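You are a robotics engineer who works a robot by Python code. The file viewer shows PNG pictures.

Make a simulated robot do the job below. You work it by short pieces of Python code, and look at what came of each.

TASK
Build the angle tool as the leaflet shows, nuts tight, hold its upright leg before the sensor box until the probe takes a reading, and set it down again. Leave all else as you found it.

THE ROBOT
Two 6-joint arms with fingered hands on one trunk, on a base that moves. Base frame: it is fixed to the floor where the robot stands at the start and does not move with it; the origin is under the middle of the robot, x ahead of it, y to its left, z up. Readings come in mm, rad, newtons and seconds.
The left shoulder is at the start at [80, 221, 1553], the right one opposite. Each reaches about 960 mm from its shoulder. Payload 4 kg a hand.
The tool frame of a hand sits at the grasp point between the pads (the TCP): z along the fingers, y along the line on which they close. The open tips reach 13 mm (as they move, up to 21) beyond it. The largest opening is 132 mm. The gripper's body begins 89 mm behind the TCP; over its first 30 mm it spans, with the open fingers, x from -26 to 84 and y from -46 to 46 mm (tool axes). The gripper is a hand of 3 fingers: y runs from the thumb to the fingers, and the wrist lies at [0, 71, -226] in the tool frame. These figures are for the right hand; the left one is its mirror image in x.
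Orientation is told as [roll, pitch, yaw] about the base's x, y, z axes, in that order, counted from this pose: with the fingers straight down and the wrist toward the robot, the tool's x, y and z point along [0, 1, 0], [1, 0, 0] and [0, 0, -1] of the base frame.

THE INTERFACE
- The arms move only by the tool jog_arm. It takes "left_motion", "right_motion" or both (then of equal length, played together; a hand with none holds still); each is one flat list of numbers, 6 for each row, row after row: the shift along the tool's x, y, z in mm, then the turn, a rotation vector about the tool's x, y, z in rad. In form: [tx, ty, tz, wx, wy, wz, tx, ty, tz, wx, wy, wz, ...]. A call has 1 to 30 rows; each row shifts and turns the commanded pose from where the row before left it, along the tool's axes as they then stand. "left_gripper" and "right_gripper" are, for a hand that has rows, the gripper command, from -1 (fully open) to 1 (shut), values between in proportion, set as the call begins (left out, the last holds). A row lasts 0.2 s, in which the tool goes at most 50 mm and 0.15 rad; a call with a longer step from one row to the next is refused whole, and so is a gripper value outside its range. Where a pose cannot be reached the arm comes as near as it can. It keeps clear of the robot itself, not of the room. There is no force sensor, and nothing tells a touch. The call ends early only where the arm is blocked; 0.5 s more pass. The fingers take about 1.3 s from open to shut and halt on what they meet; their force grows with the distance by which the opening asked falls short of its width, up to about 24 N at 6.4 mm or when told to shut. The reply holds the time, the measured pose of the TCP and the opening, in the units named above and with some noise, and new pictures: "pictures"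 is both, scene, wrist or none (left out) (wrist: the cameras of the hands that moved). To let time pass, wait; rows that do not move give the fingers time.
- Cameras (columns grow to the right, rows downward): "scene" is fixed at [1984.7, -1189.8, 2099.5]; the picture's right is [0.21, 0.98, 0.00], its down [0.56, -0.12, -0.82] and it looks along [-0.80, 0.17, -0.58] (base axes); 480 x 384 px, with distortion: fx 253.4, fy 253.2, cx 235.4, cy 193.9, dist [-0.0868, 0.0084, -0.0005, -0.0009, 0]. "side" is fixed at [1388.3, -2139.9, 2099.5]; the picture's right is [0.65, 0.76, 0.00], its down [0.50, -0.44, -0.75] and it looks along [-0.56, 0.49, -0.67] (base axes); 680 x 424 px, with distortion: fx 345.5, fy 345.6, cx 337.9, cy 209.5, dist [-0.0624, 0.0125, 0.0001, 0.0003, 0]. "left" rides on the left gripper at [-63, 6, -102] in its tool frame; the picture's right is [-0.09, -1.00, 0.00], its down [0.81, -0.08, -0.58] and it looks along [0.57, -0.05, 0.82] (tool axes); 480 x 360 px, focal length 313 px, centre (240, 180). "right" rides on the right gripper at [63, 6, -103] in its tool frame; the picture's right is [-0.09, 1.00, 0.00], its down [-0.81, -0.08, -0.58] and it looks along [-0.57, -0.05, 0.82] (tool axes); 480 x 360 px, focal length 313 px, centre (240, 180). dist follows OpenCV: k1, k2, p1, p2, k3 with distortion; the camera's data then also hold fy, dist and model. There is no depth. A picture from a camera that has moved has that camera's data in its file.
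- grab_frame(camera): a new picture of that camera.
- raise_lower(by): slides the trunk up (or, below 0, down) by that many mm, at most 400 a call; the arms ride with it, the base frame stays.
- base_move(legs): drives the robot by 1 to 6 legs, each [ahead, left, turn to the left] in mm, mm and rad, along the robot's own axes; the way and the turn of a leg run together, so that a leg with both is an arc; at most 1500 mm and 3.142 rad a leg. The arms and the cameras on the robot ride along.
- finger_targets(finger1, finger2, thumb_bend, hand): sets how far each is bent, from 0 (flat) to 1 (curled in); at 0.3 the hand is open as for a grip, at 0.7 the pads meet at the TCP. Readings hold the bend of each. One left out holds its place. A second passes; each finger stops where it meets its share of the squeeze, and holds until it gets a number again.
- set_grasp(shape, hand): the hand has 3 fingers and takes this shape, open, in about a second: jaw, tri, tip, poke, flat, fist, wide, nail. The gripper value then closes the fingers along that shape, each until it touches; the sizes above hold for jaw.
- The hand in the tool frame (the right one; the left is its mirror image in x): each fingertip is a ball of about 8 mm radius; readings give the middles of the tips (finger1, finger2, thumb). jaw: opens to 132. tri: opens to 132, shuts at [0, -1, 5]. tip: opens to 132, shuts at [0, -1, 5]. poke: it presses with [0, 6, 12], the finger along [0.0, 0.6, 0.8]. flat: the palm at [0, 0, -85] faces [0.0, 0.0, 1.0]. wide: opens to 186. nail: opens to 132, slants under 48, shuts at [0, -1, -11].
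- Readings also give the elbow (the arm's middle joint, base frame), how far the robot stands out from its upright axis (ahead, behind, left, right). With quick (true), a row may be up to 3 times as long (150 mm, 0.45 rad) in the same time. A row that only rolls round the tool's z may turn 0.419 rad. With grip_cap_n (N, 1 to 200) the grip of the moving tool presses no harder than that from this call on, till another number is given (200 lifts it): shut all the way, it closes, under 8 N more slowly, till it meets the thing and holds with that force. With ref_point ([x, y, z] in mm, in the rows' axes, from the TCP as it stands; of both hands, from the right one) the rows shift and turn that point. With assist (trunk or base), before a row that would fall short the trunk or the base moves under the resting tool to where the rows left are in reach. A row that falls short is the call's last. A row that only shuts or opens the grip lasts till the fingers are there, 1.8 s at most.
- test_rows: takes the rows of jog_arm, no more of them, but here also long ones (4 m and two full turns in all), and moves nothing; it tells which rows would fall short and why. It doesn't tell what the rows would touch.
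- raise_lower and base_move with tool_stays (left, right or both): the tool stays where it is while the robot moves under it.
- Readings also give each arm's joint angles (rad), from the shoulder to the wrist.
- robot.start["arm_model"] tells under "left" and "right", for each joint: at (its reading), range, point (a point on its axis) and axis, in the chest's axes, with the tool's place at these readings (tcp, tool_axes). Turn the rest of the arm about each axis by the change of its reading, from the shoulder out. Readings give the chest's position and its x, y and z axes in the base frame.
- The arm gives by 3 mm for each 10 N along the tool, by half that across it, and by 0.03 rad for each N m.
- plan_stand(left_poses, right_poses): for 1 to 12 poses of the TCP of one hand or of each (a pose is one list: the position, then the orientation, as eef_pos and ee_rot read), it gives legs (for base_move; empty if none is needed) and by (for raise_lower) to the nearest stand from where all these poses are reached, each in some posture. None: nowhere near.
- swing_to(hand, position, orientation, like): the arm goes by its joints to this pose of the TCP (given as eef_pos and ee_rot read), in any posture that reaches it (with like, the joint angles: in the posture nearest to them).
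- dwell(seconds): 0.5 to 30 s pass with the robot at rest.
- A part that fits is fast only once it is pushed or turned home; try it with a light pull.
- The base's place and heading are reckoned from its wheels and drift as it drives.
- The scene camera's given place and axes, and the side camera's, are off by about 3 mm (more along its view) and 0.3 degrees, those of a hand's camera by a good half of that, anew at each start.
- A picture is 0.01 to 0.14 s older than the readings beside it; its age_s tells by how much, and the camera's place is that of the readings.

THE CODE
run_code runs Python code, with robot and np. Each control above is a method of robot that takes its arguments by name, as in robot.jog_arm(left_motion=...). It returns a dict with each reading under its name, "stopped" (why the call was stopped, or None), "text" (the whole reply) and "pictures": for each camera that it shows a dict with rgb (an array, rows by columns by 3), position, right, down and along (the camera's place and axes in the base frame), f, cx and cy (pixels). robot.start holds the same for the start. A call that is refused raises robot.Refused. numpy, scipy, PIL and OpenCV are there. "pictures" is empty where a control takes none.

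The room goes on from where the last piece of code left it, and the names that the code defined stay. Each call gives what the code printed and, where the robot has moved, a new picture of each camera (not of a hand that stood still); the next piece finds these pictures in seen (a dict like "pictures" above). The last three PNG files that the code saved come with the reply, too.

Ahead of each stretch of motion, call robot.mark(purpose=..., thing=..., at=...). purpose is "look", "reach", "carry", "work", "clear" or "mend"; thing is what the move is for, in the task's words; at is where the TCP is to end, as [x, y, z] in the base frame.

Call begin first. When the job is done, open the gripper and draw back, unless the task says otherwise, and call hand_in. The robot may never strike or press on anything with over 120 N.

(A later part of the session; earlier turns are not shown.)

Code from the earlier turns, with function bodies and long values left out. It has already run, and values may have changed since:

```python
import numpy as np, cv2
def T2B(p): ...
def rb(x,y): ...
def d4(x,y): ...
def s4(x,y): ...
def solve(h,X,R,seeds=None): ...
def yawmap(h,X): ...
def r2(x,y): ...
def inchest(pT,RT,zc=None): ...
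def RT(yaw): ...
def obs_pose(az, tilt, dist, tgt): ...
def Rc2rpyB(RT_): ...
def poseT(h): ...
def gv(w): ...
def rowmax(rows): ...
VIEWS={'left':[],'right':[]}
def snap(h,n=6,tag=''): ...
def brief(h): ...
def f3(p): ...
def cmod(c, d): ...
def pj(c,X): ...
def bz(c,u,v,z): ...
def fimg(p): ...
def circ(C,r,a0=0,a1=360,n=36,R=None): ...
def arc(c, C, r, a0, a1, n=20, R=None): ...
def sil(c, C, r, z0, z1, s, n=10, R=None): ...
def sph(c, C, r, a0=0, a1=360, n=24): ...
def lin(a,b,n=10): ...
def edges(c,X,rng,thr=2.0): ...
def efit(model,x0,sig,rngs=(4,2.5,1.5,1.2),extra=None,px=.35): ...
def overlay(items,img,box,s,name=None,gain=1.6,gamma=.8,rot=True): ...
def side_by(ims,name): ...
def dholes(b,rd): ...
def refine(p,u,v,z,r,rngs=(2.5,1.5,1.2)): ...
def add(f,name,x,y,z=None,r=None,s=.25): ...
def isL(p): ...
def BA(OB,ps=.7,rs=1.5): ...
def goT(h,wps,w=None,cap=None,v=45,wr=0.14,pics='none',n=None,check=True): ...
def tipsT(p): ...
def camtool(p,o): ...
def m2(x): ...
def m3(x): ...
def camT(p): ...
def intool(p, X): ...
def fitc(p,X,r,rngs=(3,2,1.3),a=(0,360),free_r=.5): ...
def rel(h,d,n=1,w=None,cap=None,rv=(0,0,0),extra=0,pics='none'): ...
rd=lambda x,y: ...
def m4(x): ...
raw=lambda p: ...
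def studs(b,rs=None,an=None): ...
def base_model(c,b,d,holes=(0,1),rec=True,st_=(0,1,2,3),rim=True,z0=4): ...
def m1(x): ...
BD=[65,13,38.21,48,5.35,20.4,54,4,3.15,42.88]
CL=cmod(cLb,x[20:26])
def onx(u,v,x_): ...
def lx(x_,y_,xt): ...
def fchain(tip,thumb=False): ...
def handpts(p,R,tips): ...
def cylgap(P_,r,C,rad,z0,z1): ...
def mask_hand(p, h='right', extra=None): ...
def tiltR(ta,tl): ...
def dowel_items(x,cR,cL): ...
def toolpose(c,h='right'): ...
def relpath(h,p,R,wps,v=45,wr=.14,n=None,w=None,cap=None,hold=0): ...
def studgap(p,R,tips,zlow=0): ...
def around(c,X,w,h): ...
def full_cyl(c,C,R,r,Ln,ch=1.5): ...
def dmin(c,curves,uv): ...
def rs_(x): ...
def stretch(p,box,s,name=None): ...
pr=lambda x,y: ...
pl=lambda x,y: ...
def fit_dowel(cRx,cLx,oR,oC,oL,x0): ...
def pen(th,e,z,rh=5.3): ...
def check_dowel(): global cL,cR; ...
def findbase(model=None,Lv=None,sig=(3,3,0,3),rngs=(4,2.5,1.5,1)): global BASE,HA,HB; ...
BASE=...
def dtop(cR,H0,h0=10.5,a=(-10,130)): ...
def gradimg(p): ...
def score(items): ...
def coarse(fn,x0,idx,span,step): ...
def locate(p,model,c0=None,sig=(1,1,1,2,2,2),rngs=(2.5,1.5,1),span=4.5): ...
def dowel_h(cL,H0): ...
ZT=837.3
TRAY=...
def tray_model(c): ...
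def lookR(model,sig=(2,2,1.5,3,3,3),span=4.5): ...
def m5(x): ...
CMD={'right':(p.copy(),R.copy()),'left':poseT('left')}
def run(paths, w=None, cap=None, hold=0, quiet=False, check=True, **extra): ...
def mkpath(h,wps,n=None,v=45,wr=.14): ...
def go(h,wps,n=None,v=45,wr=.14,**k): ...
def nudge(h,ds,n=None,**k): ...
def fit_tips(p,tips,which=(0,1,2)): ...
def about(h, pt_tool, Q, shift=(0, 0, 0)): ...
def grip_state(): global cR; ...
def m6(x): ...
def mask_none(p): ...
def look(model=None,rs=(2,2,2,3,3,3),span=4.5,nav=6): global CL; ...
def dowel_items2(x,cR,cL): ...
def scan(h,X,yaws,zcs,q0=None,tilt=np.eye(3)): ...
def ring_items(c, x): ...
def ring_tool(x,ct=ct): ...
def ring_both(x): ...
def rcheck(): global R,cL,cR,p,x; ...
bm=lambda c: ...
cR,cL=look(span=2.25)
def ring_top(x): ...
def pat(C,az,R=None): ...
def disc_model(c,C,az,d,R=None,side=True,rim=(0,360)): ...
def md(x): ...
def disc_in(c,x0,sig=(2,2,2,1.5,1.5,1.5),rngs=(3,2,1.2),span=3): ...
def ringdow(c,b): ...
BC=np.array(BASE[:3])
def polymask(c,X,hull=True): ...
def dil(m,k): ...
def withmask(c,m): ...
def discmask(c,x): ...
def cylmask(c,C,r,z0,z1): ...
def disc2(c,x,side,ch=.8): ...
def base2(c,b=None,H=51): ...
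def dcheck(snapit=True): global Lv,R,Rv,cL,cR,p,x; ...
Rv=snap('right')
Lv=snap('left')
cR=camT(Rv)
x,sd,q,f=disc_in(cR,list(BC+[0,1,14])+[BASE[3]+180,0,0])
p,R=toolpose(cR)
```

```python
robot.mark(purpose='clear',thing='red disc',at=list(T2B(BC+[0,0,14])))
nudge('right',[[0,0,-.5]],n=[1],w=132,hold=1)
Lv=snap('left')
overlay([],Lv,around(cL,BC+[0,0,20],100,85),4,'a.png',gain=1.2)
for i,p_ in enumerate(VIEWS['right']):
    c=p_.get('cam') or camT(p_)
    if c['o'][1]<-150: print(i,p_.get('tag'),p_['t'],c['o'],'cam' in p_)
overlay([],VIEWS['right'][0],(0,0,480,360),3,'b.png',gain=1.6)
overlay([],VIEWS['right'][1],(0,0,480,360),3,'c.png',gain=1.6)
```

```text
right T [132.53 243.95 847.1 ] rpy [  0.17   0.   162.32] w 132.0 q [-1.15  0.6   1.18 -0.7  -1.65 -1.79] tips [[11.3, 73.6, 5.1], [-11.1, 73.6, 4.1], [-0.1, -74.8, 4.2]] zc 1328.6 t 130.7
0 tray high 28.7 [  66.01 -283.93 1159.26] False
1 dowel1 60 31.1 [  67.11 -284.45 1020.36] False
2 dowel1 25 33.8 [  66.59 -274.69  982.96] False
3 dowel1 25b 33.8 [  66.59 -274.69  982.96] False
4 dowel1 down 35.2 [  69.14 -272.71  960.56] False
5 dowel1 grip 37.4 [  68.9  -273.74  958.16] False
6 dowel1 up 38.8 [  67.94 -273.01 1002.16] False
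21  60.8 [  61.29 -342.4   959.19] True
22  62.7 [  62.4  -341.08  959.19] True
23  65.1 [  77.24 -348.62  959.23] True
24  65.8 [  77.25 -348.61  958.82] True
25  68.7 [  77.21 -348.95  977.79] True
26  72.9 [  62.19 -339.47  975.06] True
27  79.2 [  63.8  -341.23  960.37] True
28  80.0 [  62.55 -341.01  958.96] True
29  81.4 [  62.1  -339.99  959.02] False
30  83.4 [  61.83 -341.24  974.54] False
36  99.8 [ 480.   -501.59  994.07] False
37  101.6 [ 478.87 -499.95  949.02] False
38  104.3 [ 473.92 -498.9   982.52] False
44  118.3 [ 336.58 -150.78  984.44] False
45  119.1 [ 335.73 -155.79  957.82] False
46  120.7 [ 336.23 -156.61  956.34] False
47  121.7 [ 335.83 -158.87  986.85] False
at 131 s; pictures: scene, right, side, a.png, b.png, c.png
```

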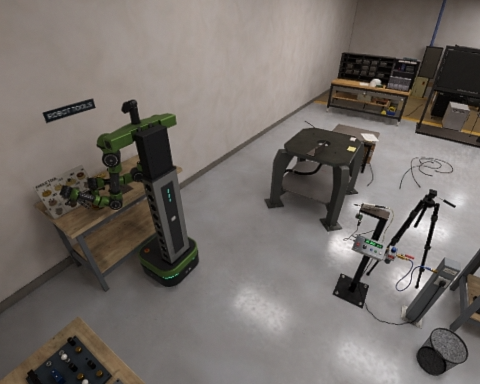

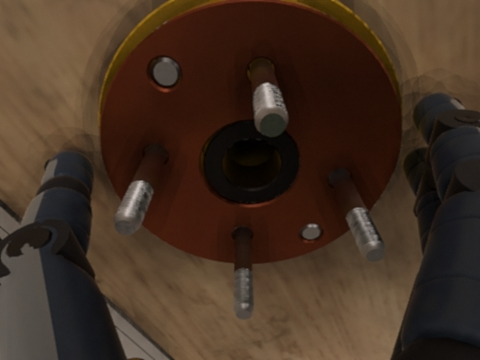

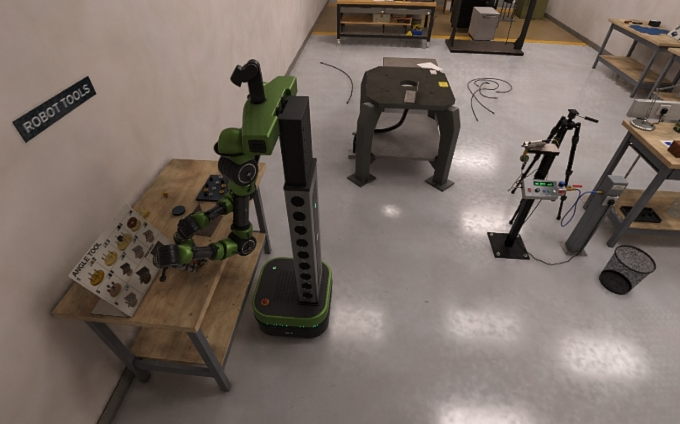

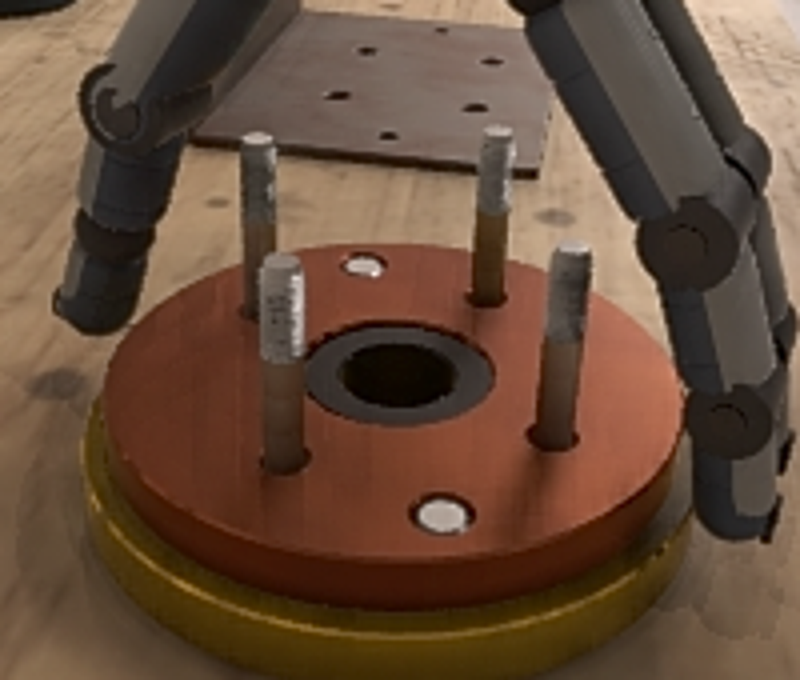

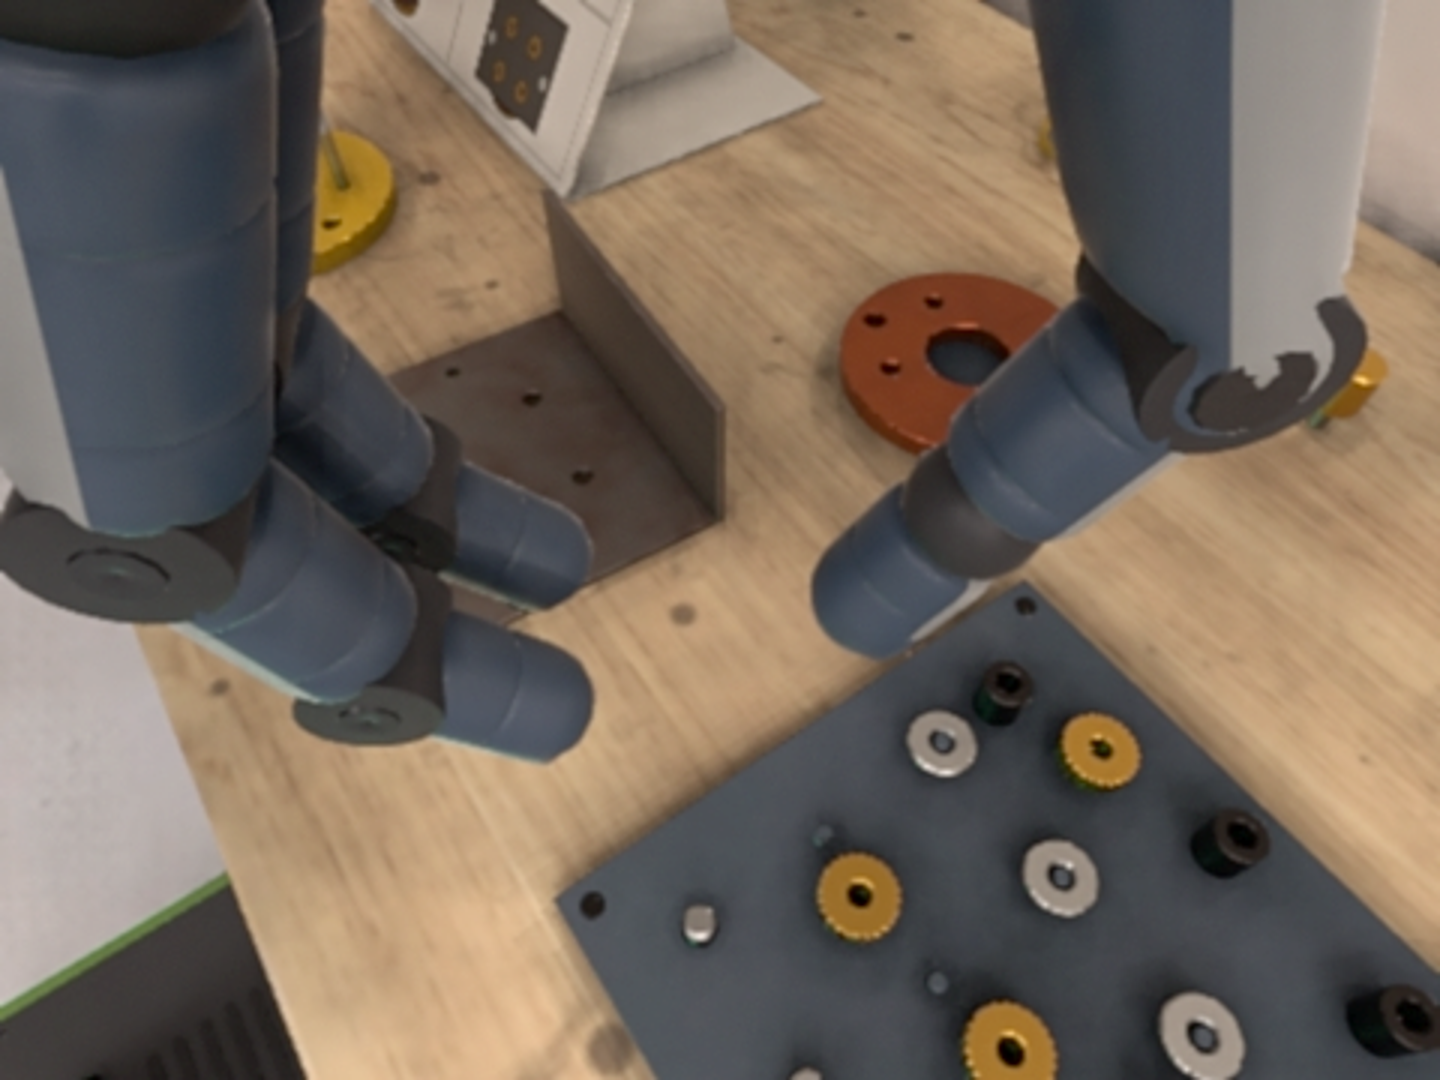

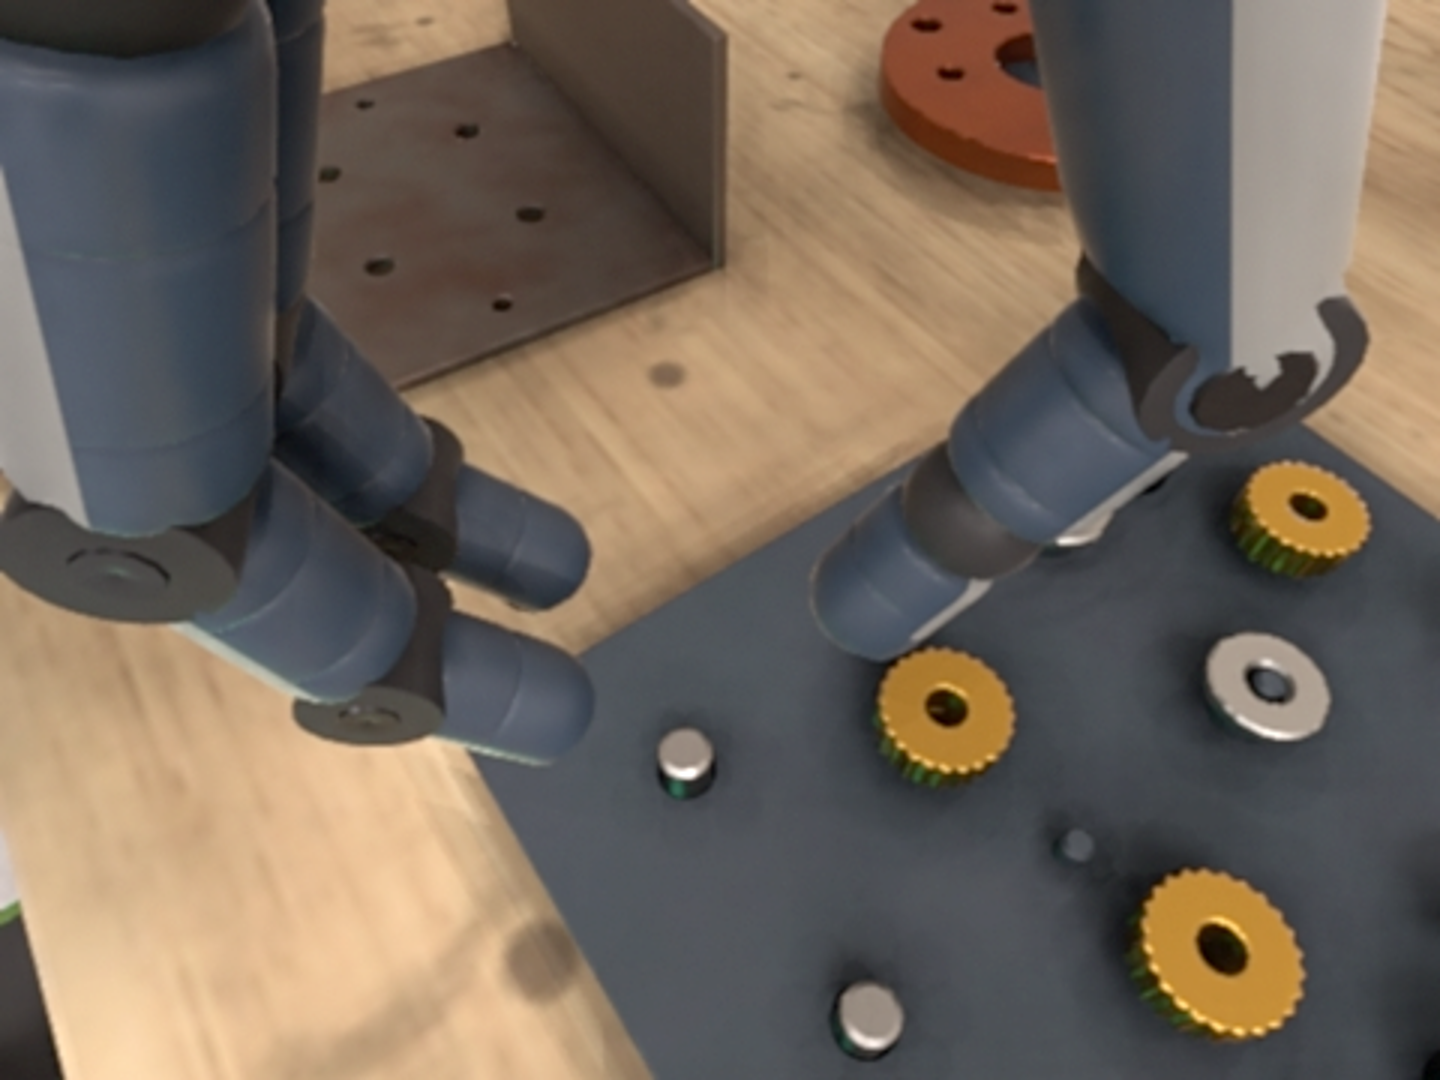

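```python
Rv=snap('right')
def stack_model(c,b,zt=12,th=12,top=True,dz=0):
    C=np.array(b[:3]);T_=C+[0,0,zt];o=[arc(c,T_,59.5,110,250,24)]
    el=(c['o'][2]-C[2])/np.hypot(*(c['o']-C)[:2])
    if el<1.2: o+=[arc(c,C,65,-100,100,40),arc(c,T_-[0,0,.5],59.8,-75,75,24),arc(c,T_-[0,0,th-.3],60,-75,75,24)]
    else: o+=[arc(c,C-[0,0,.3],65,-60,60,30),arc(c,T_-[0,0,.4],59.9,-100,100,40)]
    for s_ in studs(b): o+=[sil(c,s_,BD[7],zt+4,51,1,12),sil(c,s_,BD[7],zt+4,51,-1,12),arc(c,s_+[0,0,54],BD[8],130,230,5)]
    return [(c,X) for X in o]
Lv['cam']=dict(CL,img=Lv);Lv['mask']=mask_hand(Lv);Rv['mask']=mask_hand(Rv);c0=camT(Rv);c1=dict(CL,img=Lv)
md=lambda y:stack_model(cmod(c0,y[6:12]),y[:4],y[4],y[5])+stack_model(cmod(c1,y[12:18]),y[:4],y[4],y[5])
y0=np.r_[BASE,12,12,np.zeros(12)]
y,sd,q=efit(md,y0,[2,2,0,1,1.5,1.5]+[2,2,2,3,3,3]+[.5,.5,.5,1,1,1],(3,2,1.2,1));print(y,q,BD)
it=md(y)
side_by([overlay(it,Rv,(90,0,410,330),3),overlay(it,Lv,around(cL,BC+[0,0,20],85,85),6,gain=1.4,gamma=.7)],'a.png')
side_by([overlay([],VIEWS['right'][25],(0,0,480,360),2,gain=1.8),overlay([],VIEWS['right'][36],(0,0,480,360),2,gain=1.8)],'b.png')
side_by([overlay([],VIEWS['left'][0],around(camT(VIEWS['left'][0]),[180,-300,850],60,40),8,gain=1.5),overlay([],VIEWS['left'][25],around(camT(VIEWS['left'][25]),[180,-300,850],60,40),8,gain=1.5)],'c.png')
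```

```text
[133.17 244.95 834.06 -74.83  12.28  12.57   0.94  -2.16  -1.4    1.13   2.32   4.96  -0.08   0.21  -0.1   -0.82   0.32   0.21] (0.2, 373) [65, 13, 38.21, 48, 5.35, 20.4, 54, 4, 3.15, 42.88]
at 131 s; pictures: a.png, b.png, c.png
```

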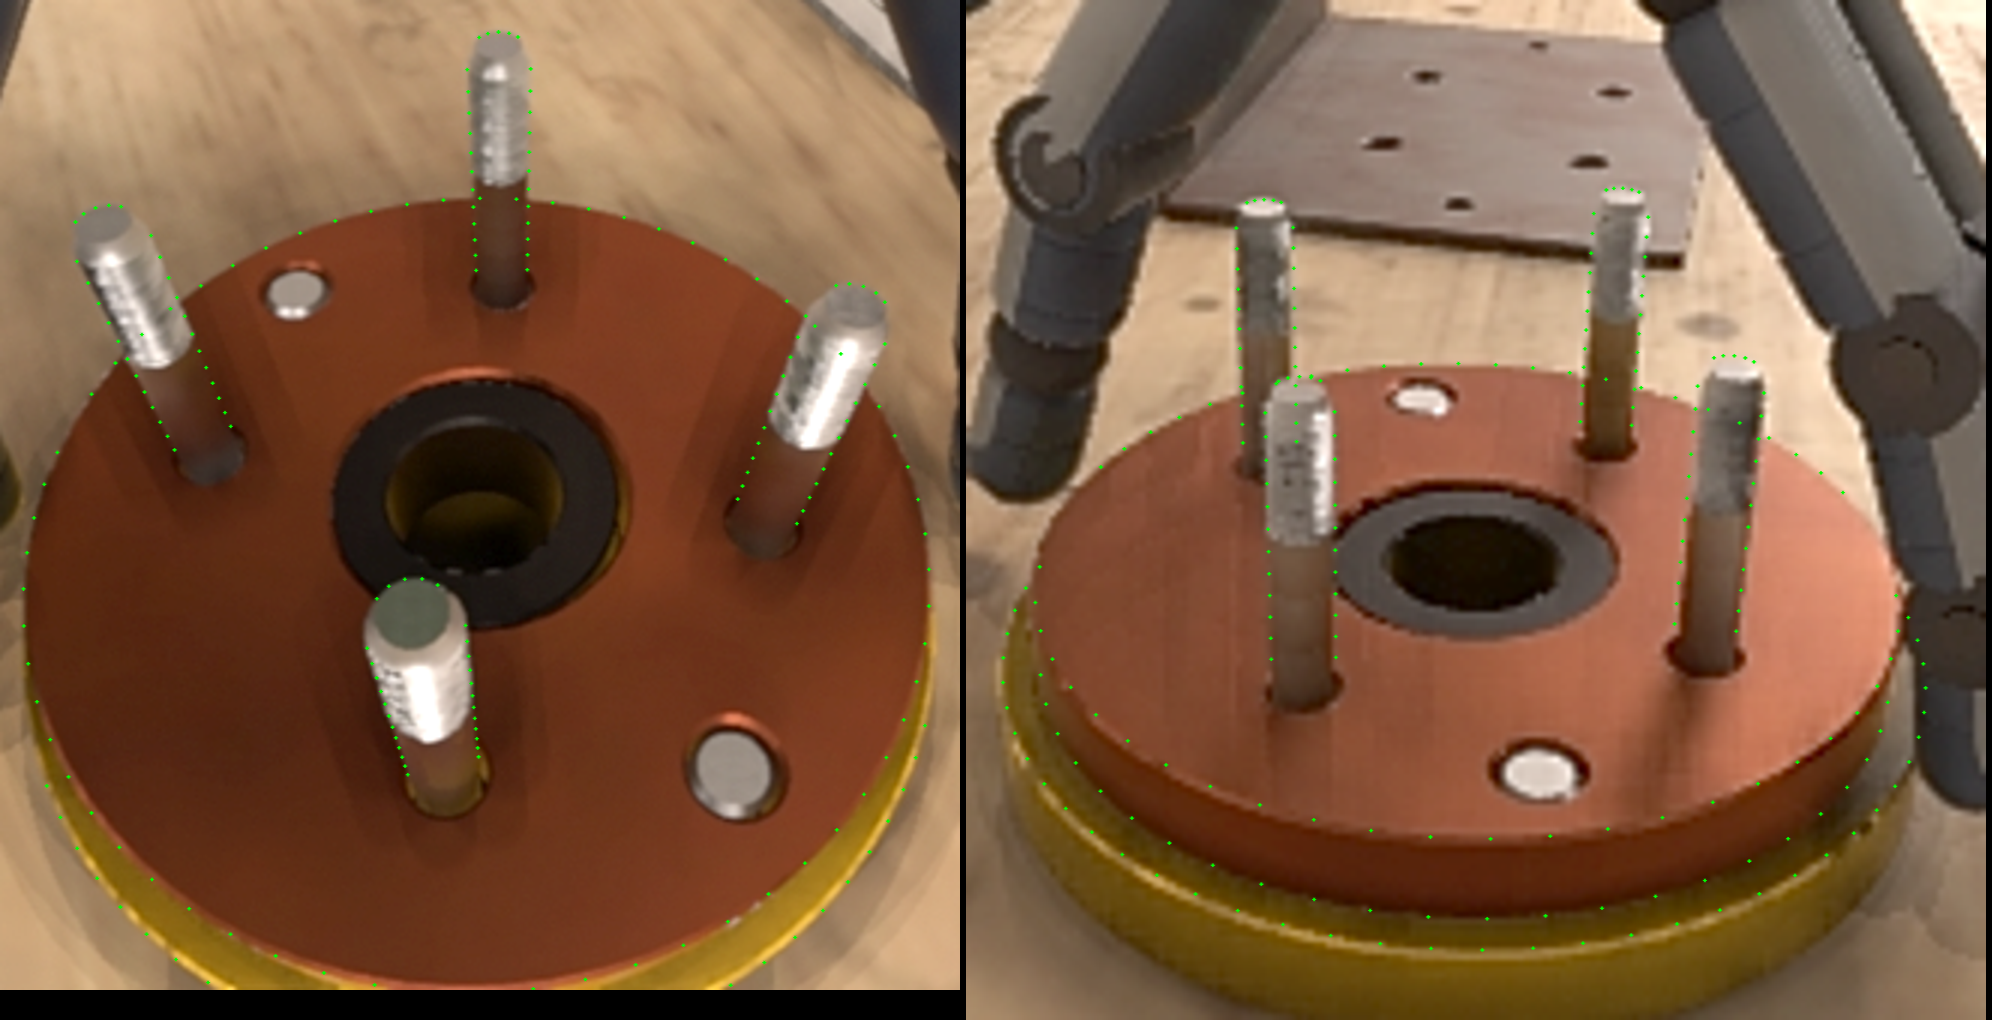

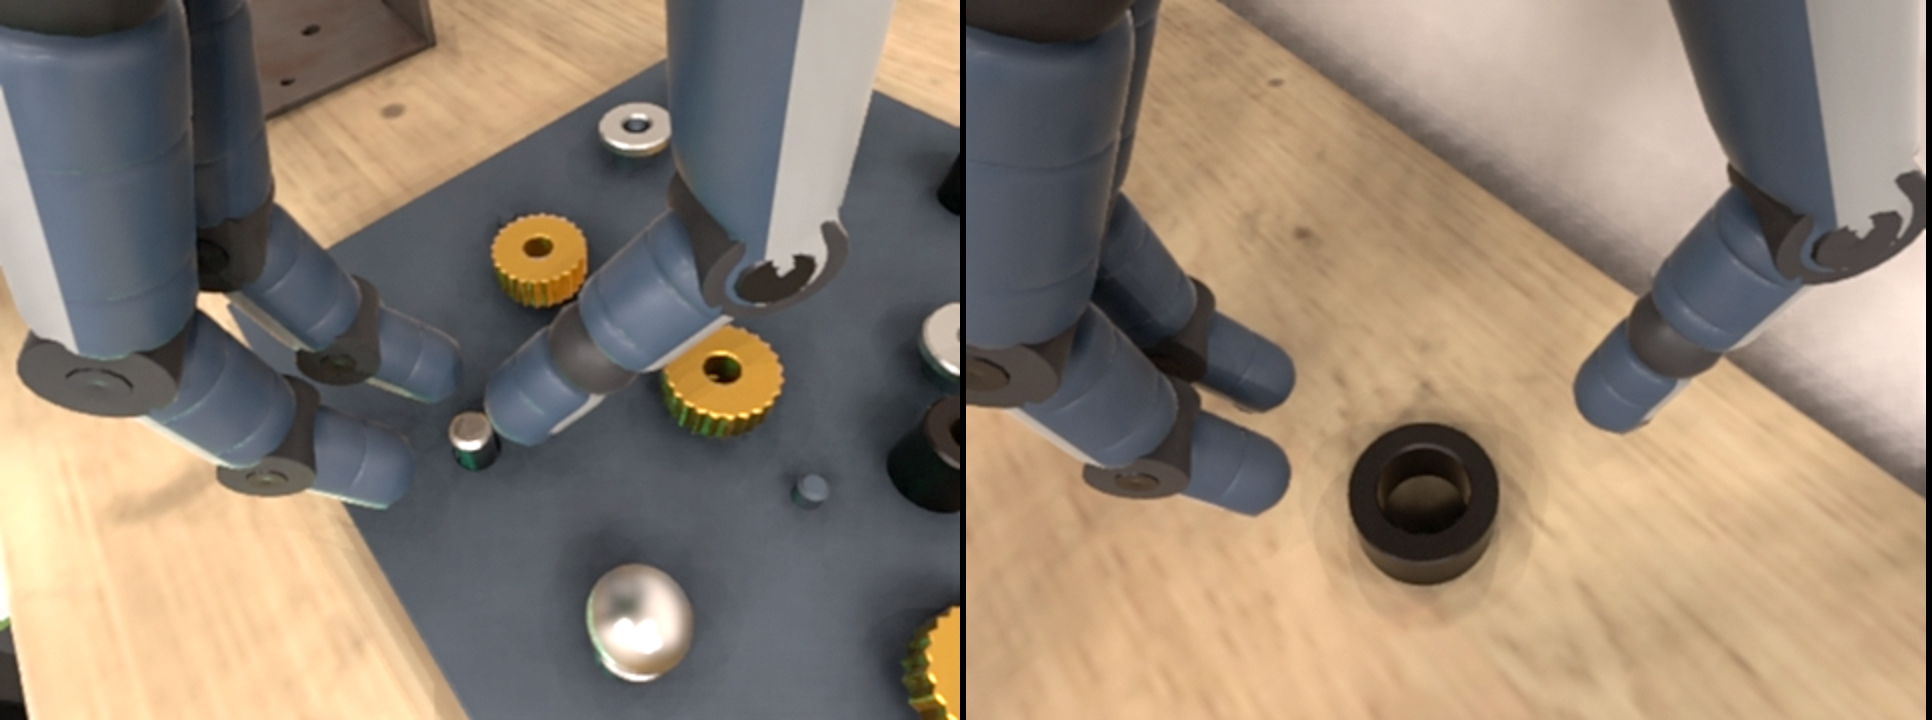

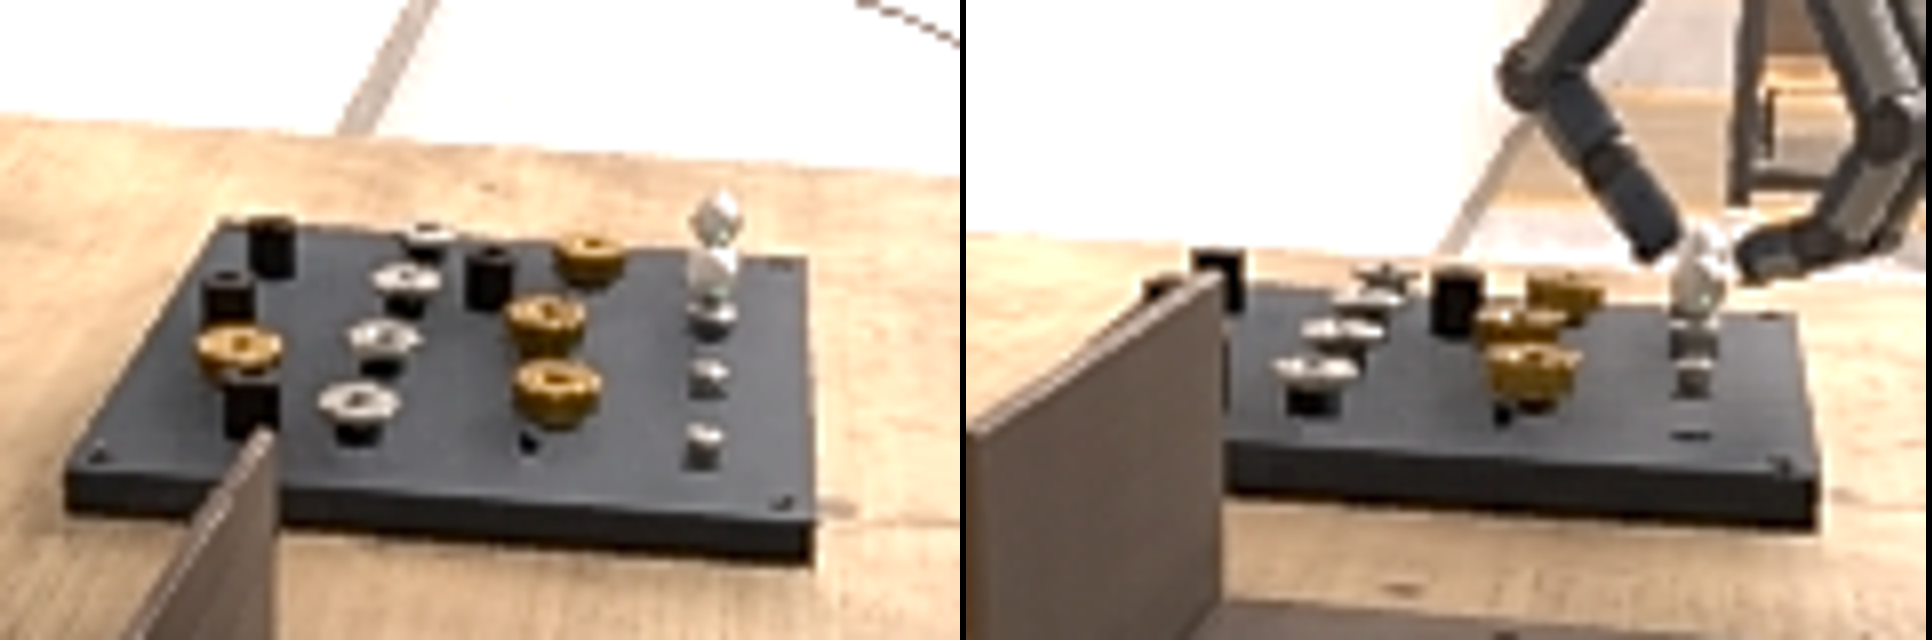

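```python
BASE=y[:4].copy();BC=BASE[:3].copy();ZD=BC[2]+12.2
def tube(c,C,ro,H,ri=None,R=None,bot=True,ch=.4):   # C: bottom centre
    R_=np.eye(3) if R is None else R;C=np.array(C,float);T_=C+R_@[0,0,H]
    o=[arc(c,T_,ro-ch,115,245,10,R)]
    d=R_.T@(c['o']-C)
    if np.hypot(d[0],d[1])>ro+3:
        o+=[sil(c,C,ro,2,H-2,1,6,R),sil(c,C,ro,2,H-2,-1,6,R)]
        if bot:o+=[arc(c,C+R_@[0,0,ch],ro,-70,70,10,R)]
    if ri:o+=[circ(T_-R_@[0,0,ch],ri,n=14,R=R)]
    return [(c,X) for X in o]
v0=VIEWS['right'][0];v0['mask']=None;v1=VIEWS['left'][0];v1['mask']=None
ca=locate(v0,tray_model,sig=(1.5,1.5,1,2,2,2));cb=camT(v1)
SP={}
for k,X in dict(s1=(238,-223),s2=(260,-305),s3=(256,-366),s4=(178,-349)).items():
    f=lambda x:tube(ca,[x[0],x[1],ZT],x[2],x[3],x[4])+tube(cb,[x[0],x[1],ZT],x[2],x[3])
    x0=coarse(f,[X[0],X[1],9,20,4.5],(0,1),(7,7),(1,1));x,sd,q=efit(f,x0,[2,2,1,2,1],(2,1.2,1));print(k,x,q);SP[k]=x
it=sum([tube(c,[x[0],x[1],ZT],x[2],x[3],x[4]) for x in SP.values() for c in(ca,cb)],[])
side_by([overlay(it,v0,(0,0,200,160),5,gain=2),overlay(it,v1,around(cb,[200,-300,850],45,35),10,gain=1.5)],'a.png')
for k in TRAY: print(k,TRAY[k])
```

```text
locate [-1.07 -1.53 -0.21  0.15 -1.14  1.3 ] (0.18, 180)
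s1 [ 237.67 -222.78    8.91   18.99    4.16] (0.17, 77)
s2 [ 260.33 -305.68    9.13   17.79    4.33] (0.18, 72)
s3 [ 256.27 -368.03    9.01   18.      4.26] (0.23, 70)
s4 [ 178.6  -345.87    8.27   21.41    4.5 ] (0.1, 32)
nut1 (array([ 147.25, -247.96,  852.5 ]), 13)
nut2 (array([ 154.51, -306.43,  852.5 ]), 13)
nut4 (array([ 247.46, -258.84,  852.3 ]), 13)
w1 (array([ 205.  , -224.84,  849.6 ]), 11.6)
w2 (array([ 204.94, -280.68,  849.4 ]), 11.6)
w3 (array([ 204.42, -336.8 ,  849.3 ]), 11.6)
hole1 (array([ 102.3, -223.7,  837.3]), 6.1)
at 131 s; pictures: a.png
```

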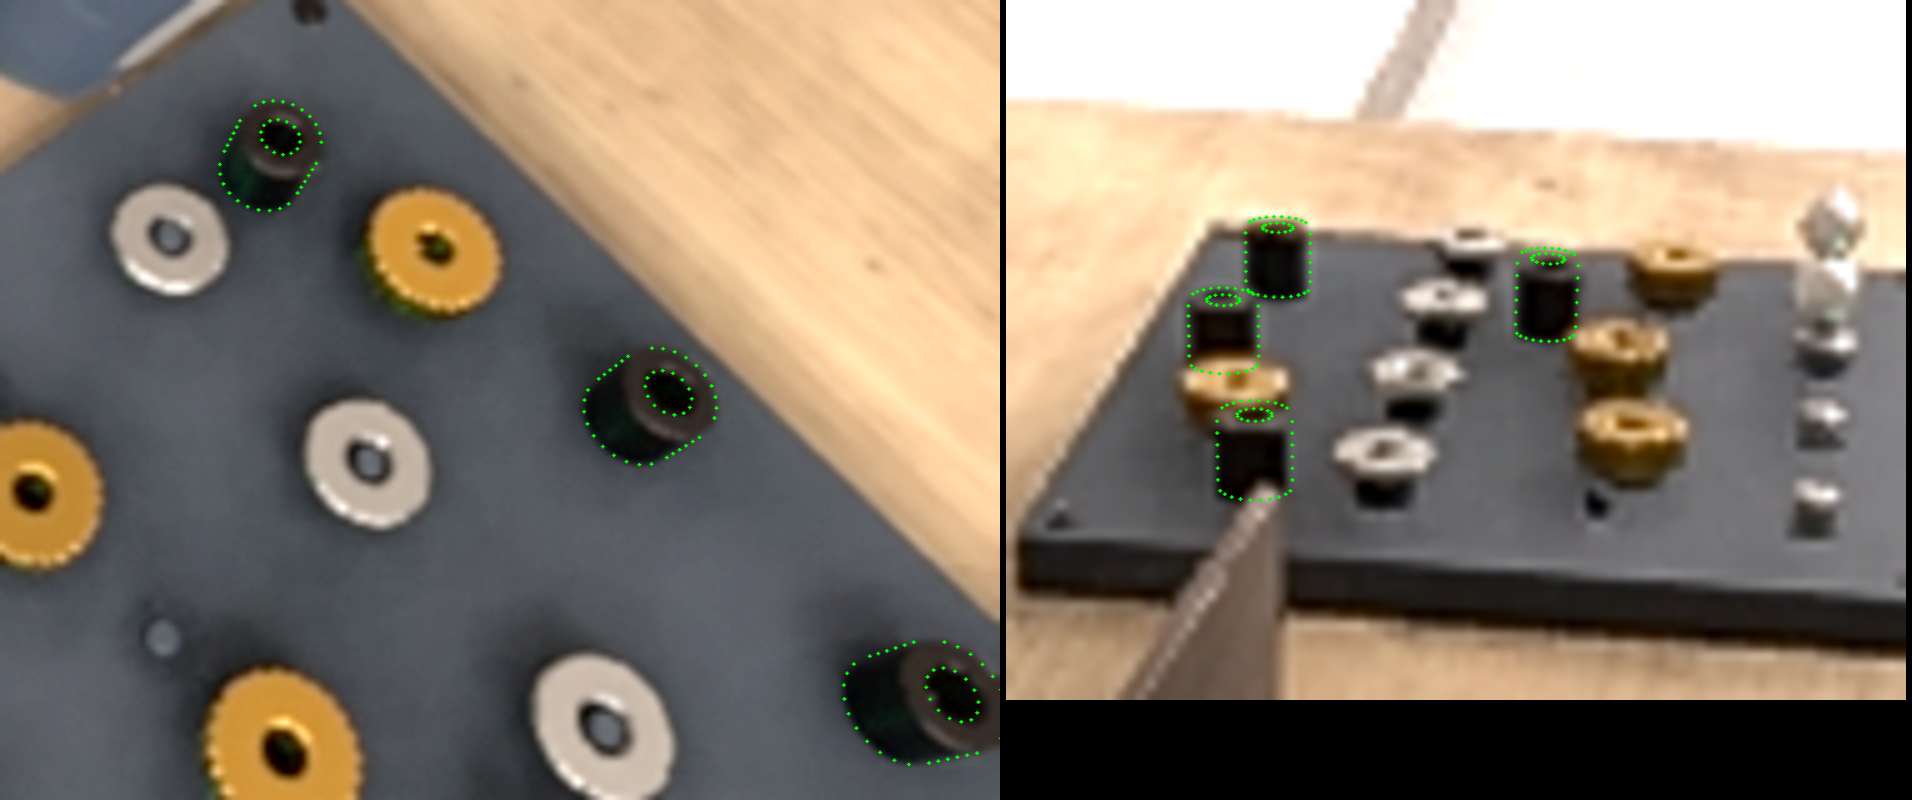

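```python
SPC={'s1':np.array([237.7,-222.8,ZT]),'s2':np.array([260.3,-305.7,ZT]),'s3':np.array([256.3,-368,ZT]),'s4':np.array([178.6,-347,ZT])}
def tray_model(c,skip=()):
    o=[(c,circ(X,r,n=28)) for k,(X,r) in TRAY.items() if k not in skip]
    for k,X in SPC.items():
        if k not in skip and k!='s4': o+=tube(c,X,9,18,4.3)
    return o
p0,R0_=CMD['right']
go('right',[(p0+[0,0,18],R0_),(p0+[1,-4,62],R0_)],n=[1,1],quiet=True)
X=SPC['s2'];robot.mark(purpose='reach',thing='black spacer',at=list(T2B(X+[0,0,18])))
go('right',[([145,195,930],162),([215,-80,930],156),([252,-270,905],151),(X+[-1.5,0,38],150)],w=30)
cR=lookR(tray_model)
f=lambda x:tube(cR,[x[0],x[1],ZT],x[2],x[3],x[4])
x,sd,q=efit(f,[X[0],X[1],9,18,4.3],[1,1,.5,1,.5],(2,1.2,1));p,R=toolpose(cR);print(x,sd,q,'top in tool',R.T@(np.r_[x[:2],ZT+x[3]]-p),'cmd-tool',CMD['right'][0]-p)
overlay(tray_model(cR,('s2',))+f(x),cR['img'],(60,0,420,300),4,'a.png',gain=2)
```

```text
right T [ 257.85 -307.19  876.1 ] rpy [  0.     0.29 150.  ] w 29.9 q [ 0.01  0.06  2.06 -0.33 -1.48 -2.7 ] tips [[12.1, 22.9, 5.0], [-11.6, 23.3, 6.0], [0.5, -24.4, 3.5]] zc 1330.2 t 135.5
locate [ 0.34 -0.64 -0.31  0.63 -1.12  4.28] (0.27, 99)
[ 259.56 -305.71    8.82   19.26    4.53] [0.08 0.12 0.08 0.3  0.08] (0.12, 44) top in tool [-2.33  0.25 19.31] cmd-tool [ 0.24  2.15 -0.56]
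at 136 s; pictures: scene, right, side, a.png
```

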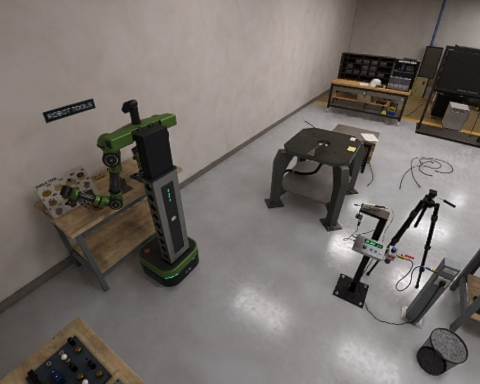

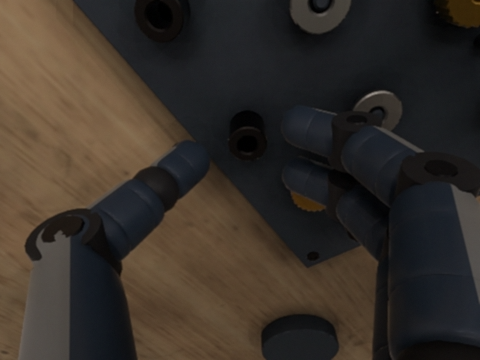

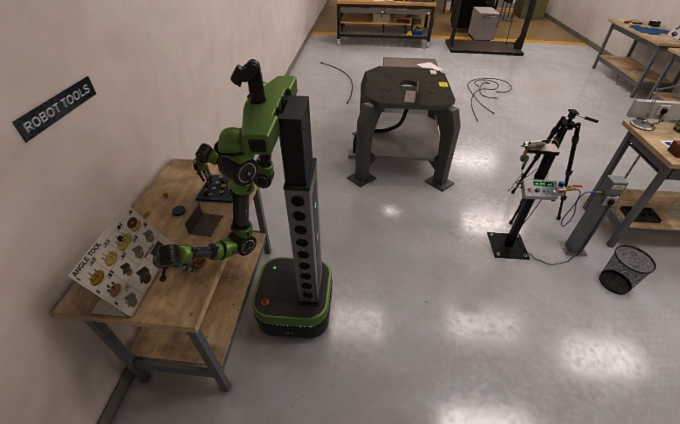

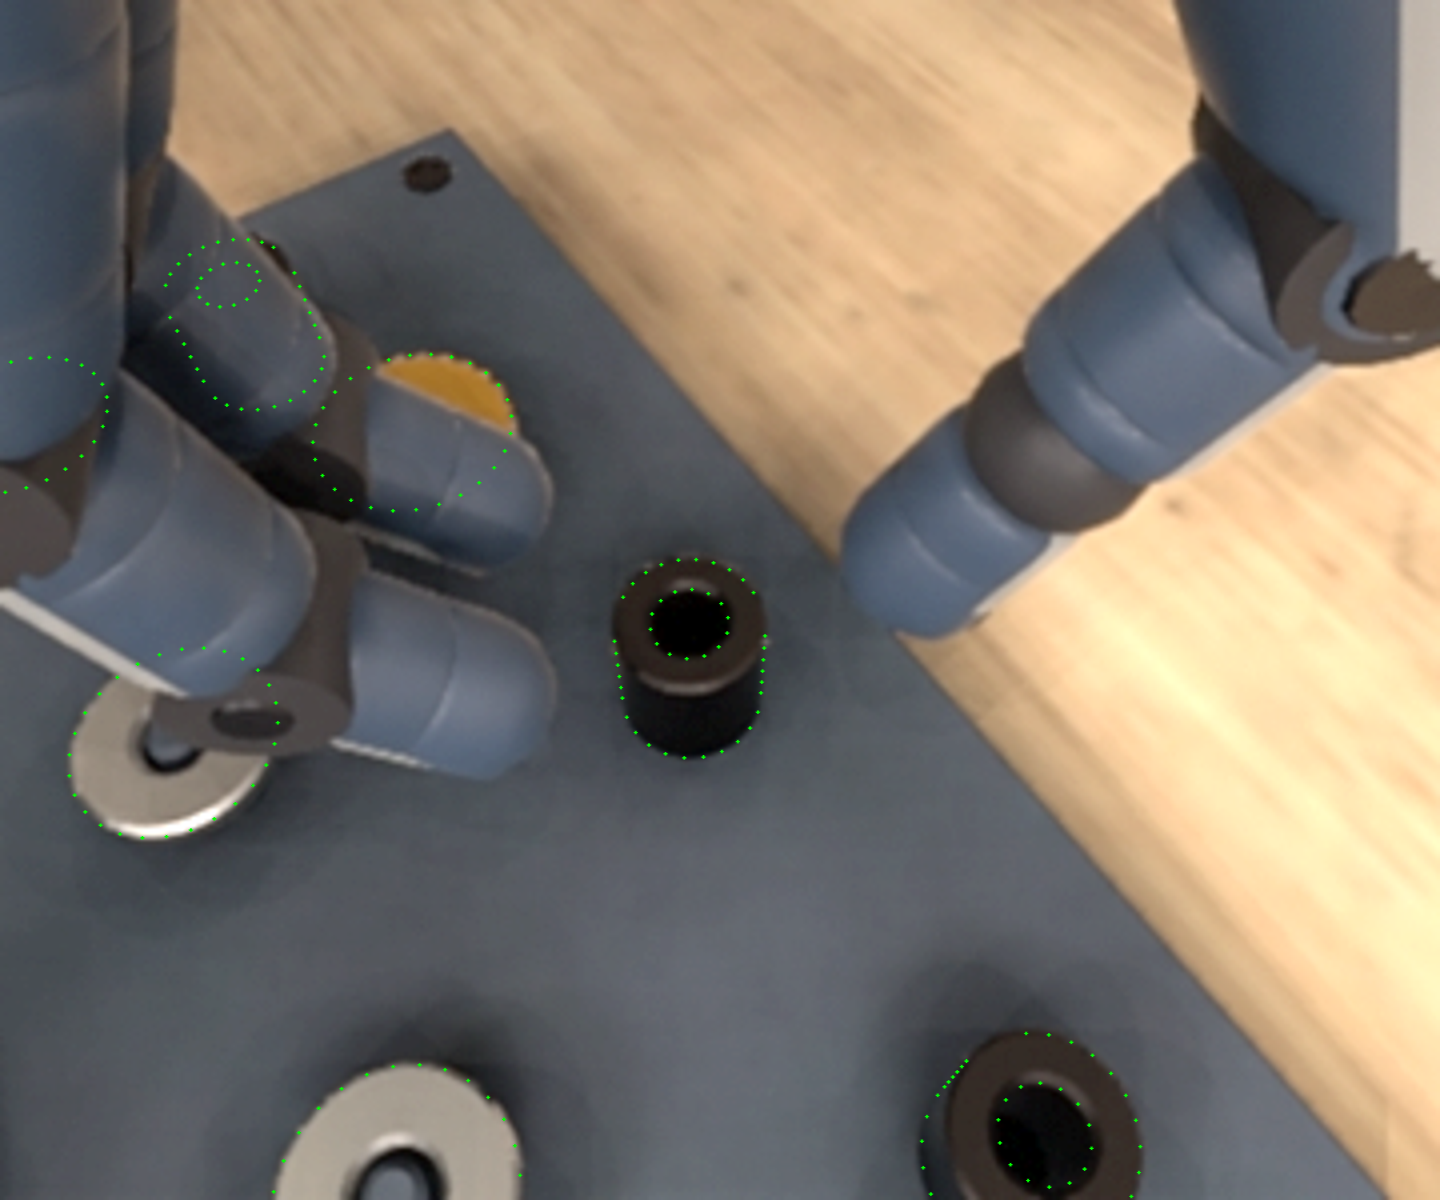

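```python
SR,SH,SI=8.9,19.7,4.5
def tray_model(c,skip=()):
    o=[(c,circ(X,r,n=28)) for k,(X,r) in TRAY.items() if k not in skip]
    for k,X in SPC.items():
        if k not in skip and k!='s4': o+=tube(c,X,SR,SH,SI)
    return o
def findsp(k,show_=True):
    global cR,p,R
    cR=lookR(tray_model,span=3);X=SPC[k];f=lambda x:tube(cR,[x[0],x[1],ZT],SR,SH,SI)
    x0=coarse(f,X[:2],(0,1),(3,3),(.75,.75));x,sd,q=efit(f,x0,[1,1],(1.5,1.2,1));p,R=toolpose(cR);SPC[k]=np.r_[x,ZT];t=R.T@(np.r_[x,ZT+SH]-p)
    print(k,x,q,'top in tool',t,'cmd-tool',CMD['right'][0]-p)
    if show_: overlay(tray_model(cR),cR['img'],(120,40,380,250),4,'a.png',gain=2)
    return t
SPC['s2']=np.r_[x[:2],ZT]
d=R@(R.T@(np.r_[x[:2],ZT+SH]-p)-[0,2,-1.3])
nudge('right',[d*[1,1,.4],d],n=[1,1]);t=findsp('s2')
```

```text
right T [ 262.68 -304.49  856.5 ] rpy [  0.     0.29 150.  ] w 29.9 q [ 0.    0.04  2.01 -0.33 -1.42 -2.68] tips [[12.1, 22.9, 5.0], [-11.6, 23.3, 6.0], [0.5, -24.4, 3.5]] zc 1330.2 t 136.6
locate [-0.32 -0.92  0.29  5.   -5.17 -0.28] (0.23, 95)
s2 [ 259.49 -305.7 ] (0.23, 36) top in tool [ 0.55  2.17 -0.81] cmd-tool [-0.11  1.76 -1.06]
at 137 s; pictures: scene, right, side, a.png
```

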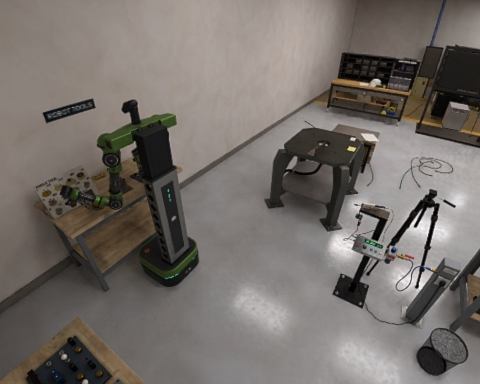

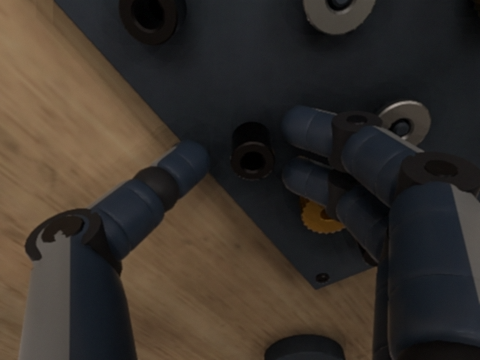

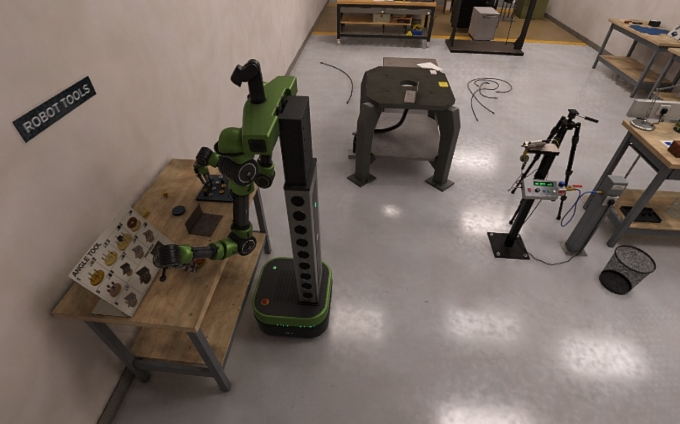

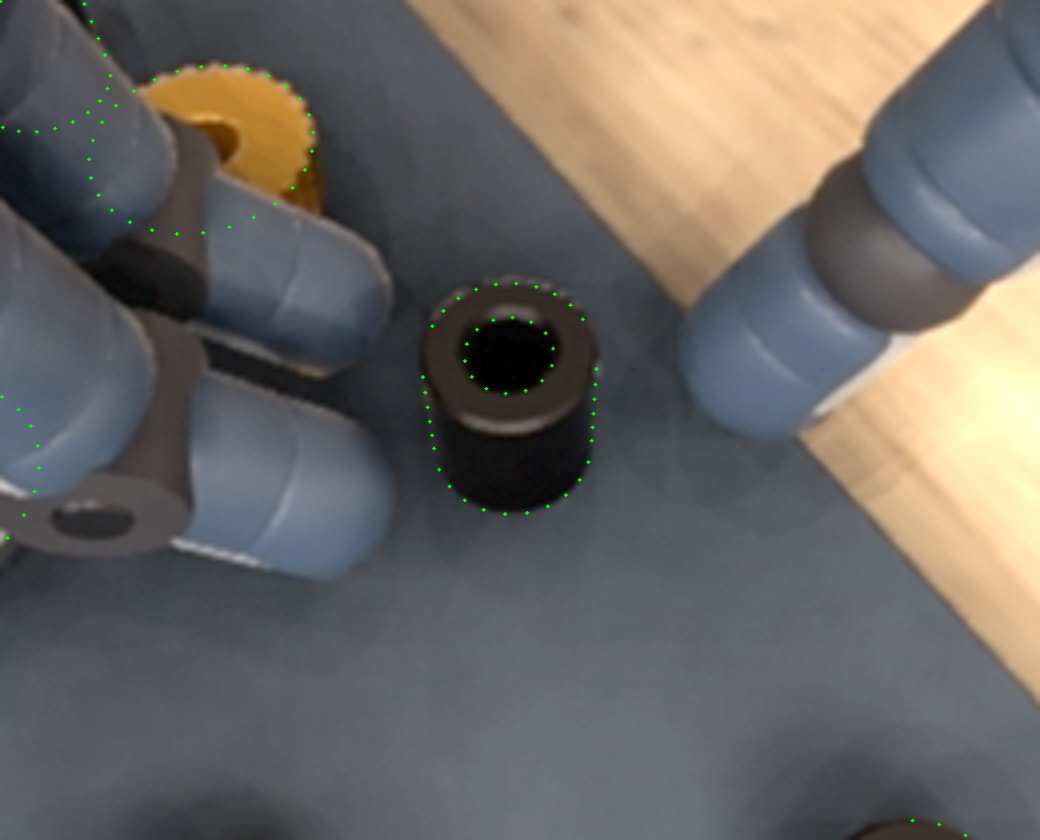

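```python
def inhand(x0,r=None,H=None,ri=None,box=(170,70,330,230),name='a.png'):
    r=r or SR;H=H or SH;ri=ri or SI
    Rv=snap('right');c=camT(Rv);p,R=toolpose(c)
    f=lambda x:[(c,X) for _,X in tube(c,p+R@x[:3]-tiltR(x[3],x[4])@[0,0,H],r,H,ri,tiltR(x[3],x[4]))]
    x0=coarse(f,np.r_[x0,0,0],(0,1),(3,3),(.75,.75));x,sd,q=efit(f,x0,[1.5,1.5,.7,4,4],(1.5,1.2,1));print('top in tool',x[:3],'tilt',x[3:],q)
    overlay(f(x),Rv,box,5,name,gain=2);return x
nudge('right',[[0,0,0]],n=[1],w=0,cap=8,hold=3)
robot.mark(purpose='carry',thing='black spacer',at=list(T2B(studs(BASE)[1]+[0,0,32])))
nudge('right',[[0,0,8],[0,0,22]],n=[1,1])
Xs=SPC.pop('s2');xin=inhand([0,2,-.8])
```

```text
right T [ 262.83 -304.63  856.5 ] rpy [  0.     0.46 150.  ] w 9.8 q [ 0.    0.04  2.01 -0.33 -1.42 -2.68] tips [[11.4, 12.1, 4.8], [-11.9, 14.5, 5.8], [0.0, -11.6, 3.8]] zc 1330.2 t 138.1
right T [ 262.99 -306.19  876.7 ] rpy [  0.     0.46 150.  ] w 9.4 q [ 0.    0.07  2.05 -0.33 -1.48 -2.7 ] tips [[11.4, 12.1, 4.8], [-11.9, 14.5, 5.8], [0.8, -12.8, 3.9]] zc 1330.2 t 139.1
top in tool [-0.31  3.22 -1.  ] tilt [-1.35  1.69] (0.27, 31)
at 139 s; pictures: scene, right, side, a.png
```

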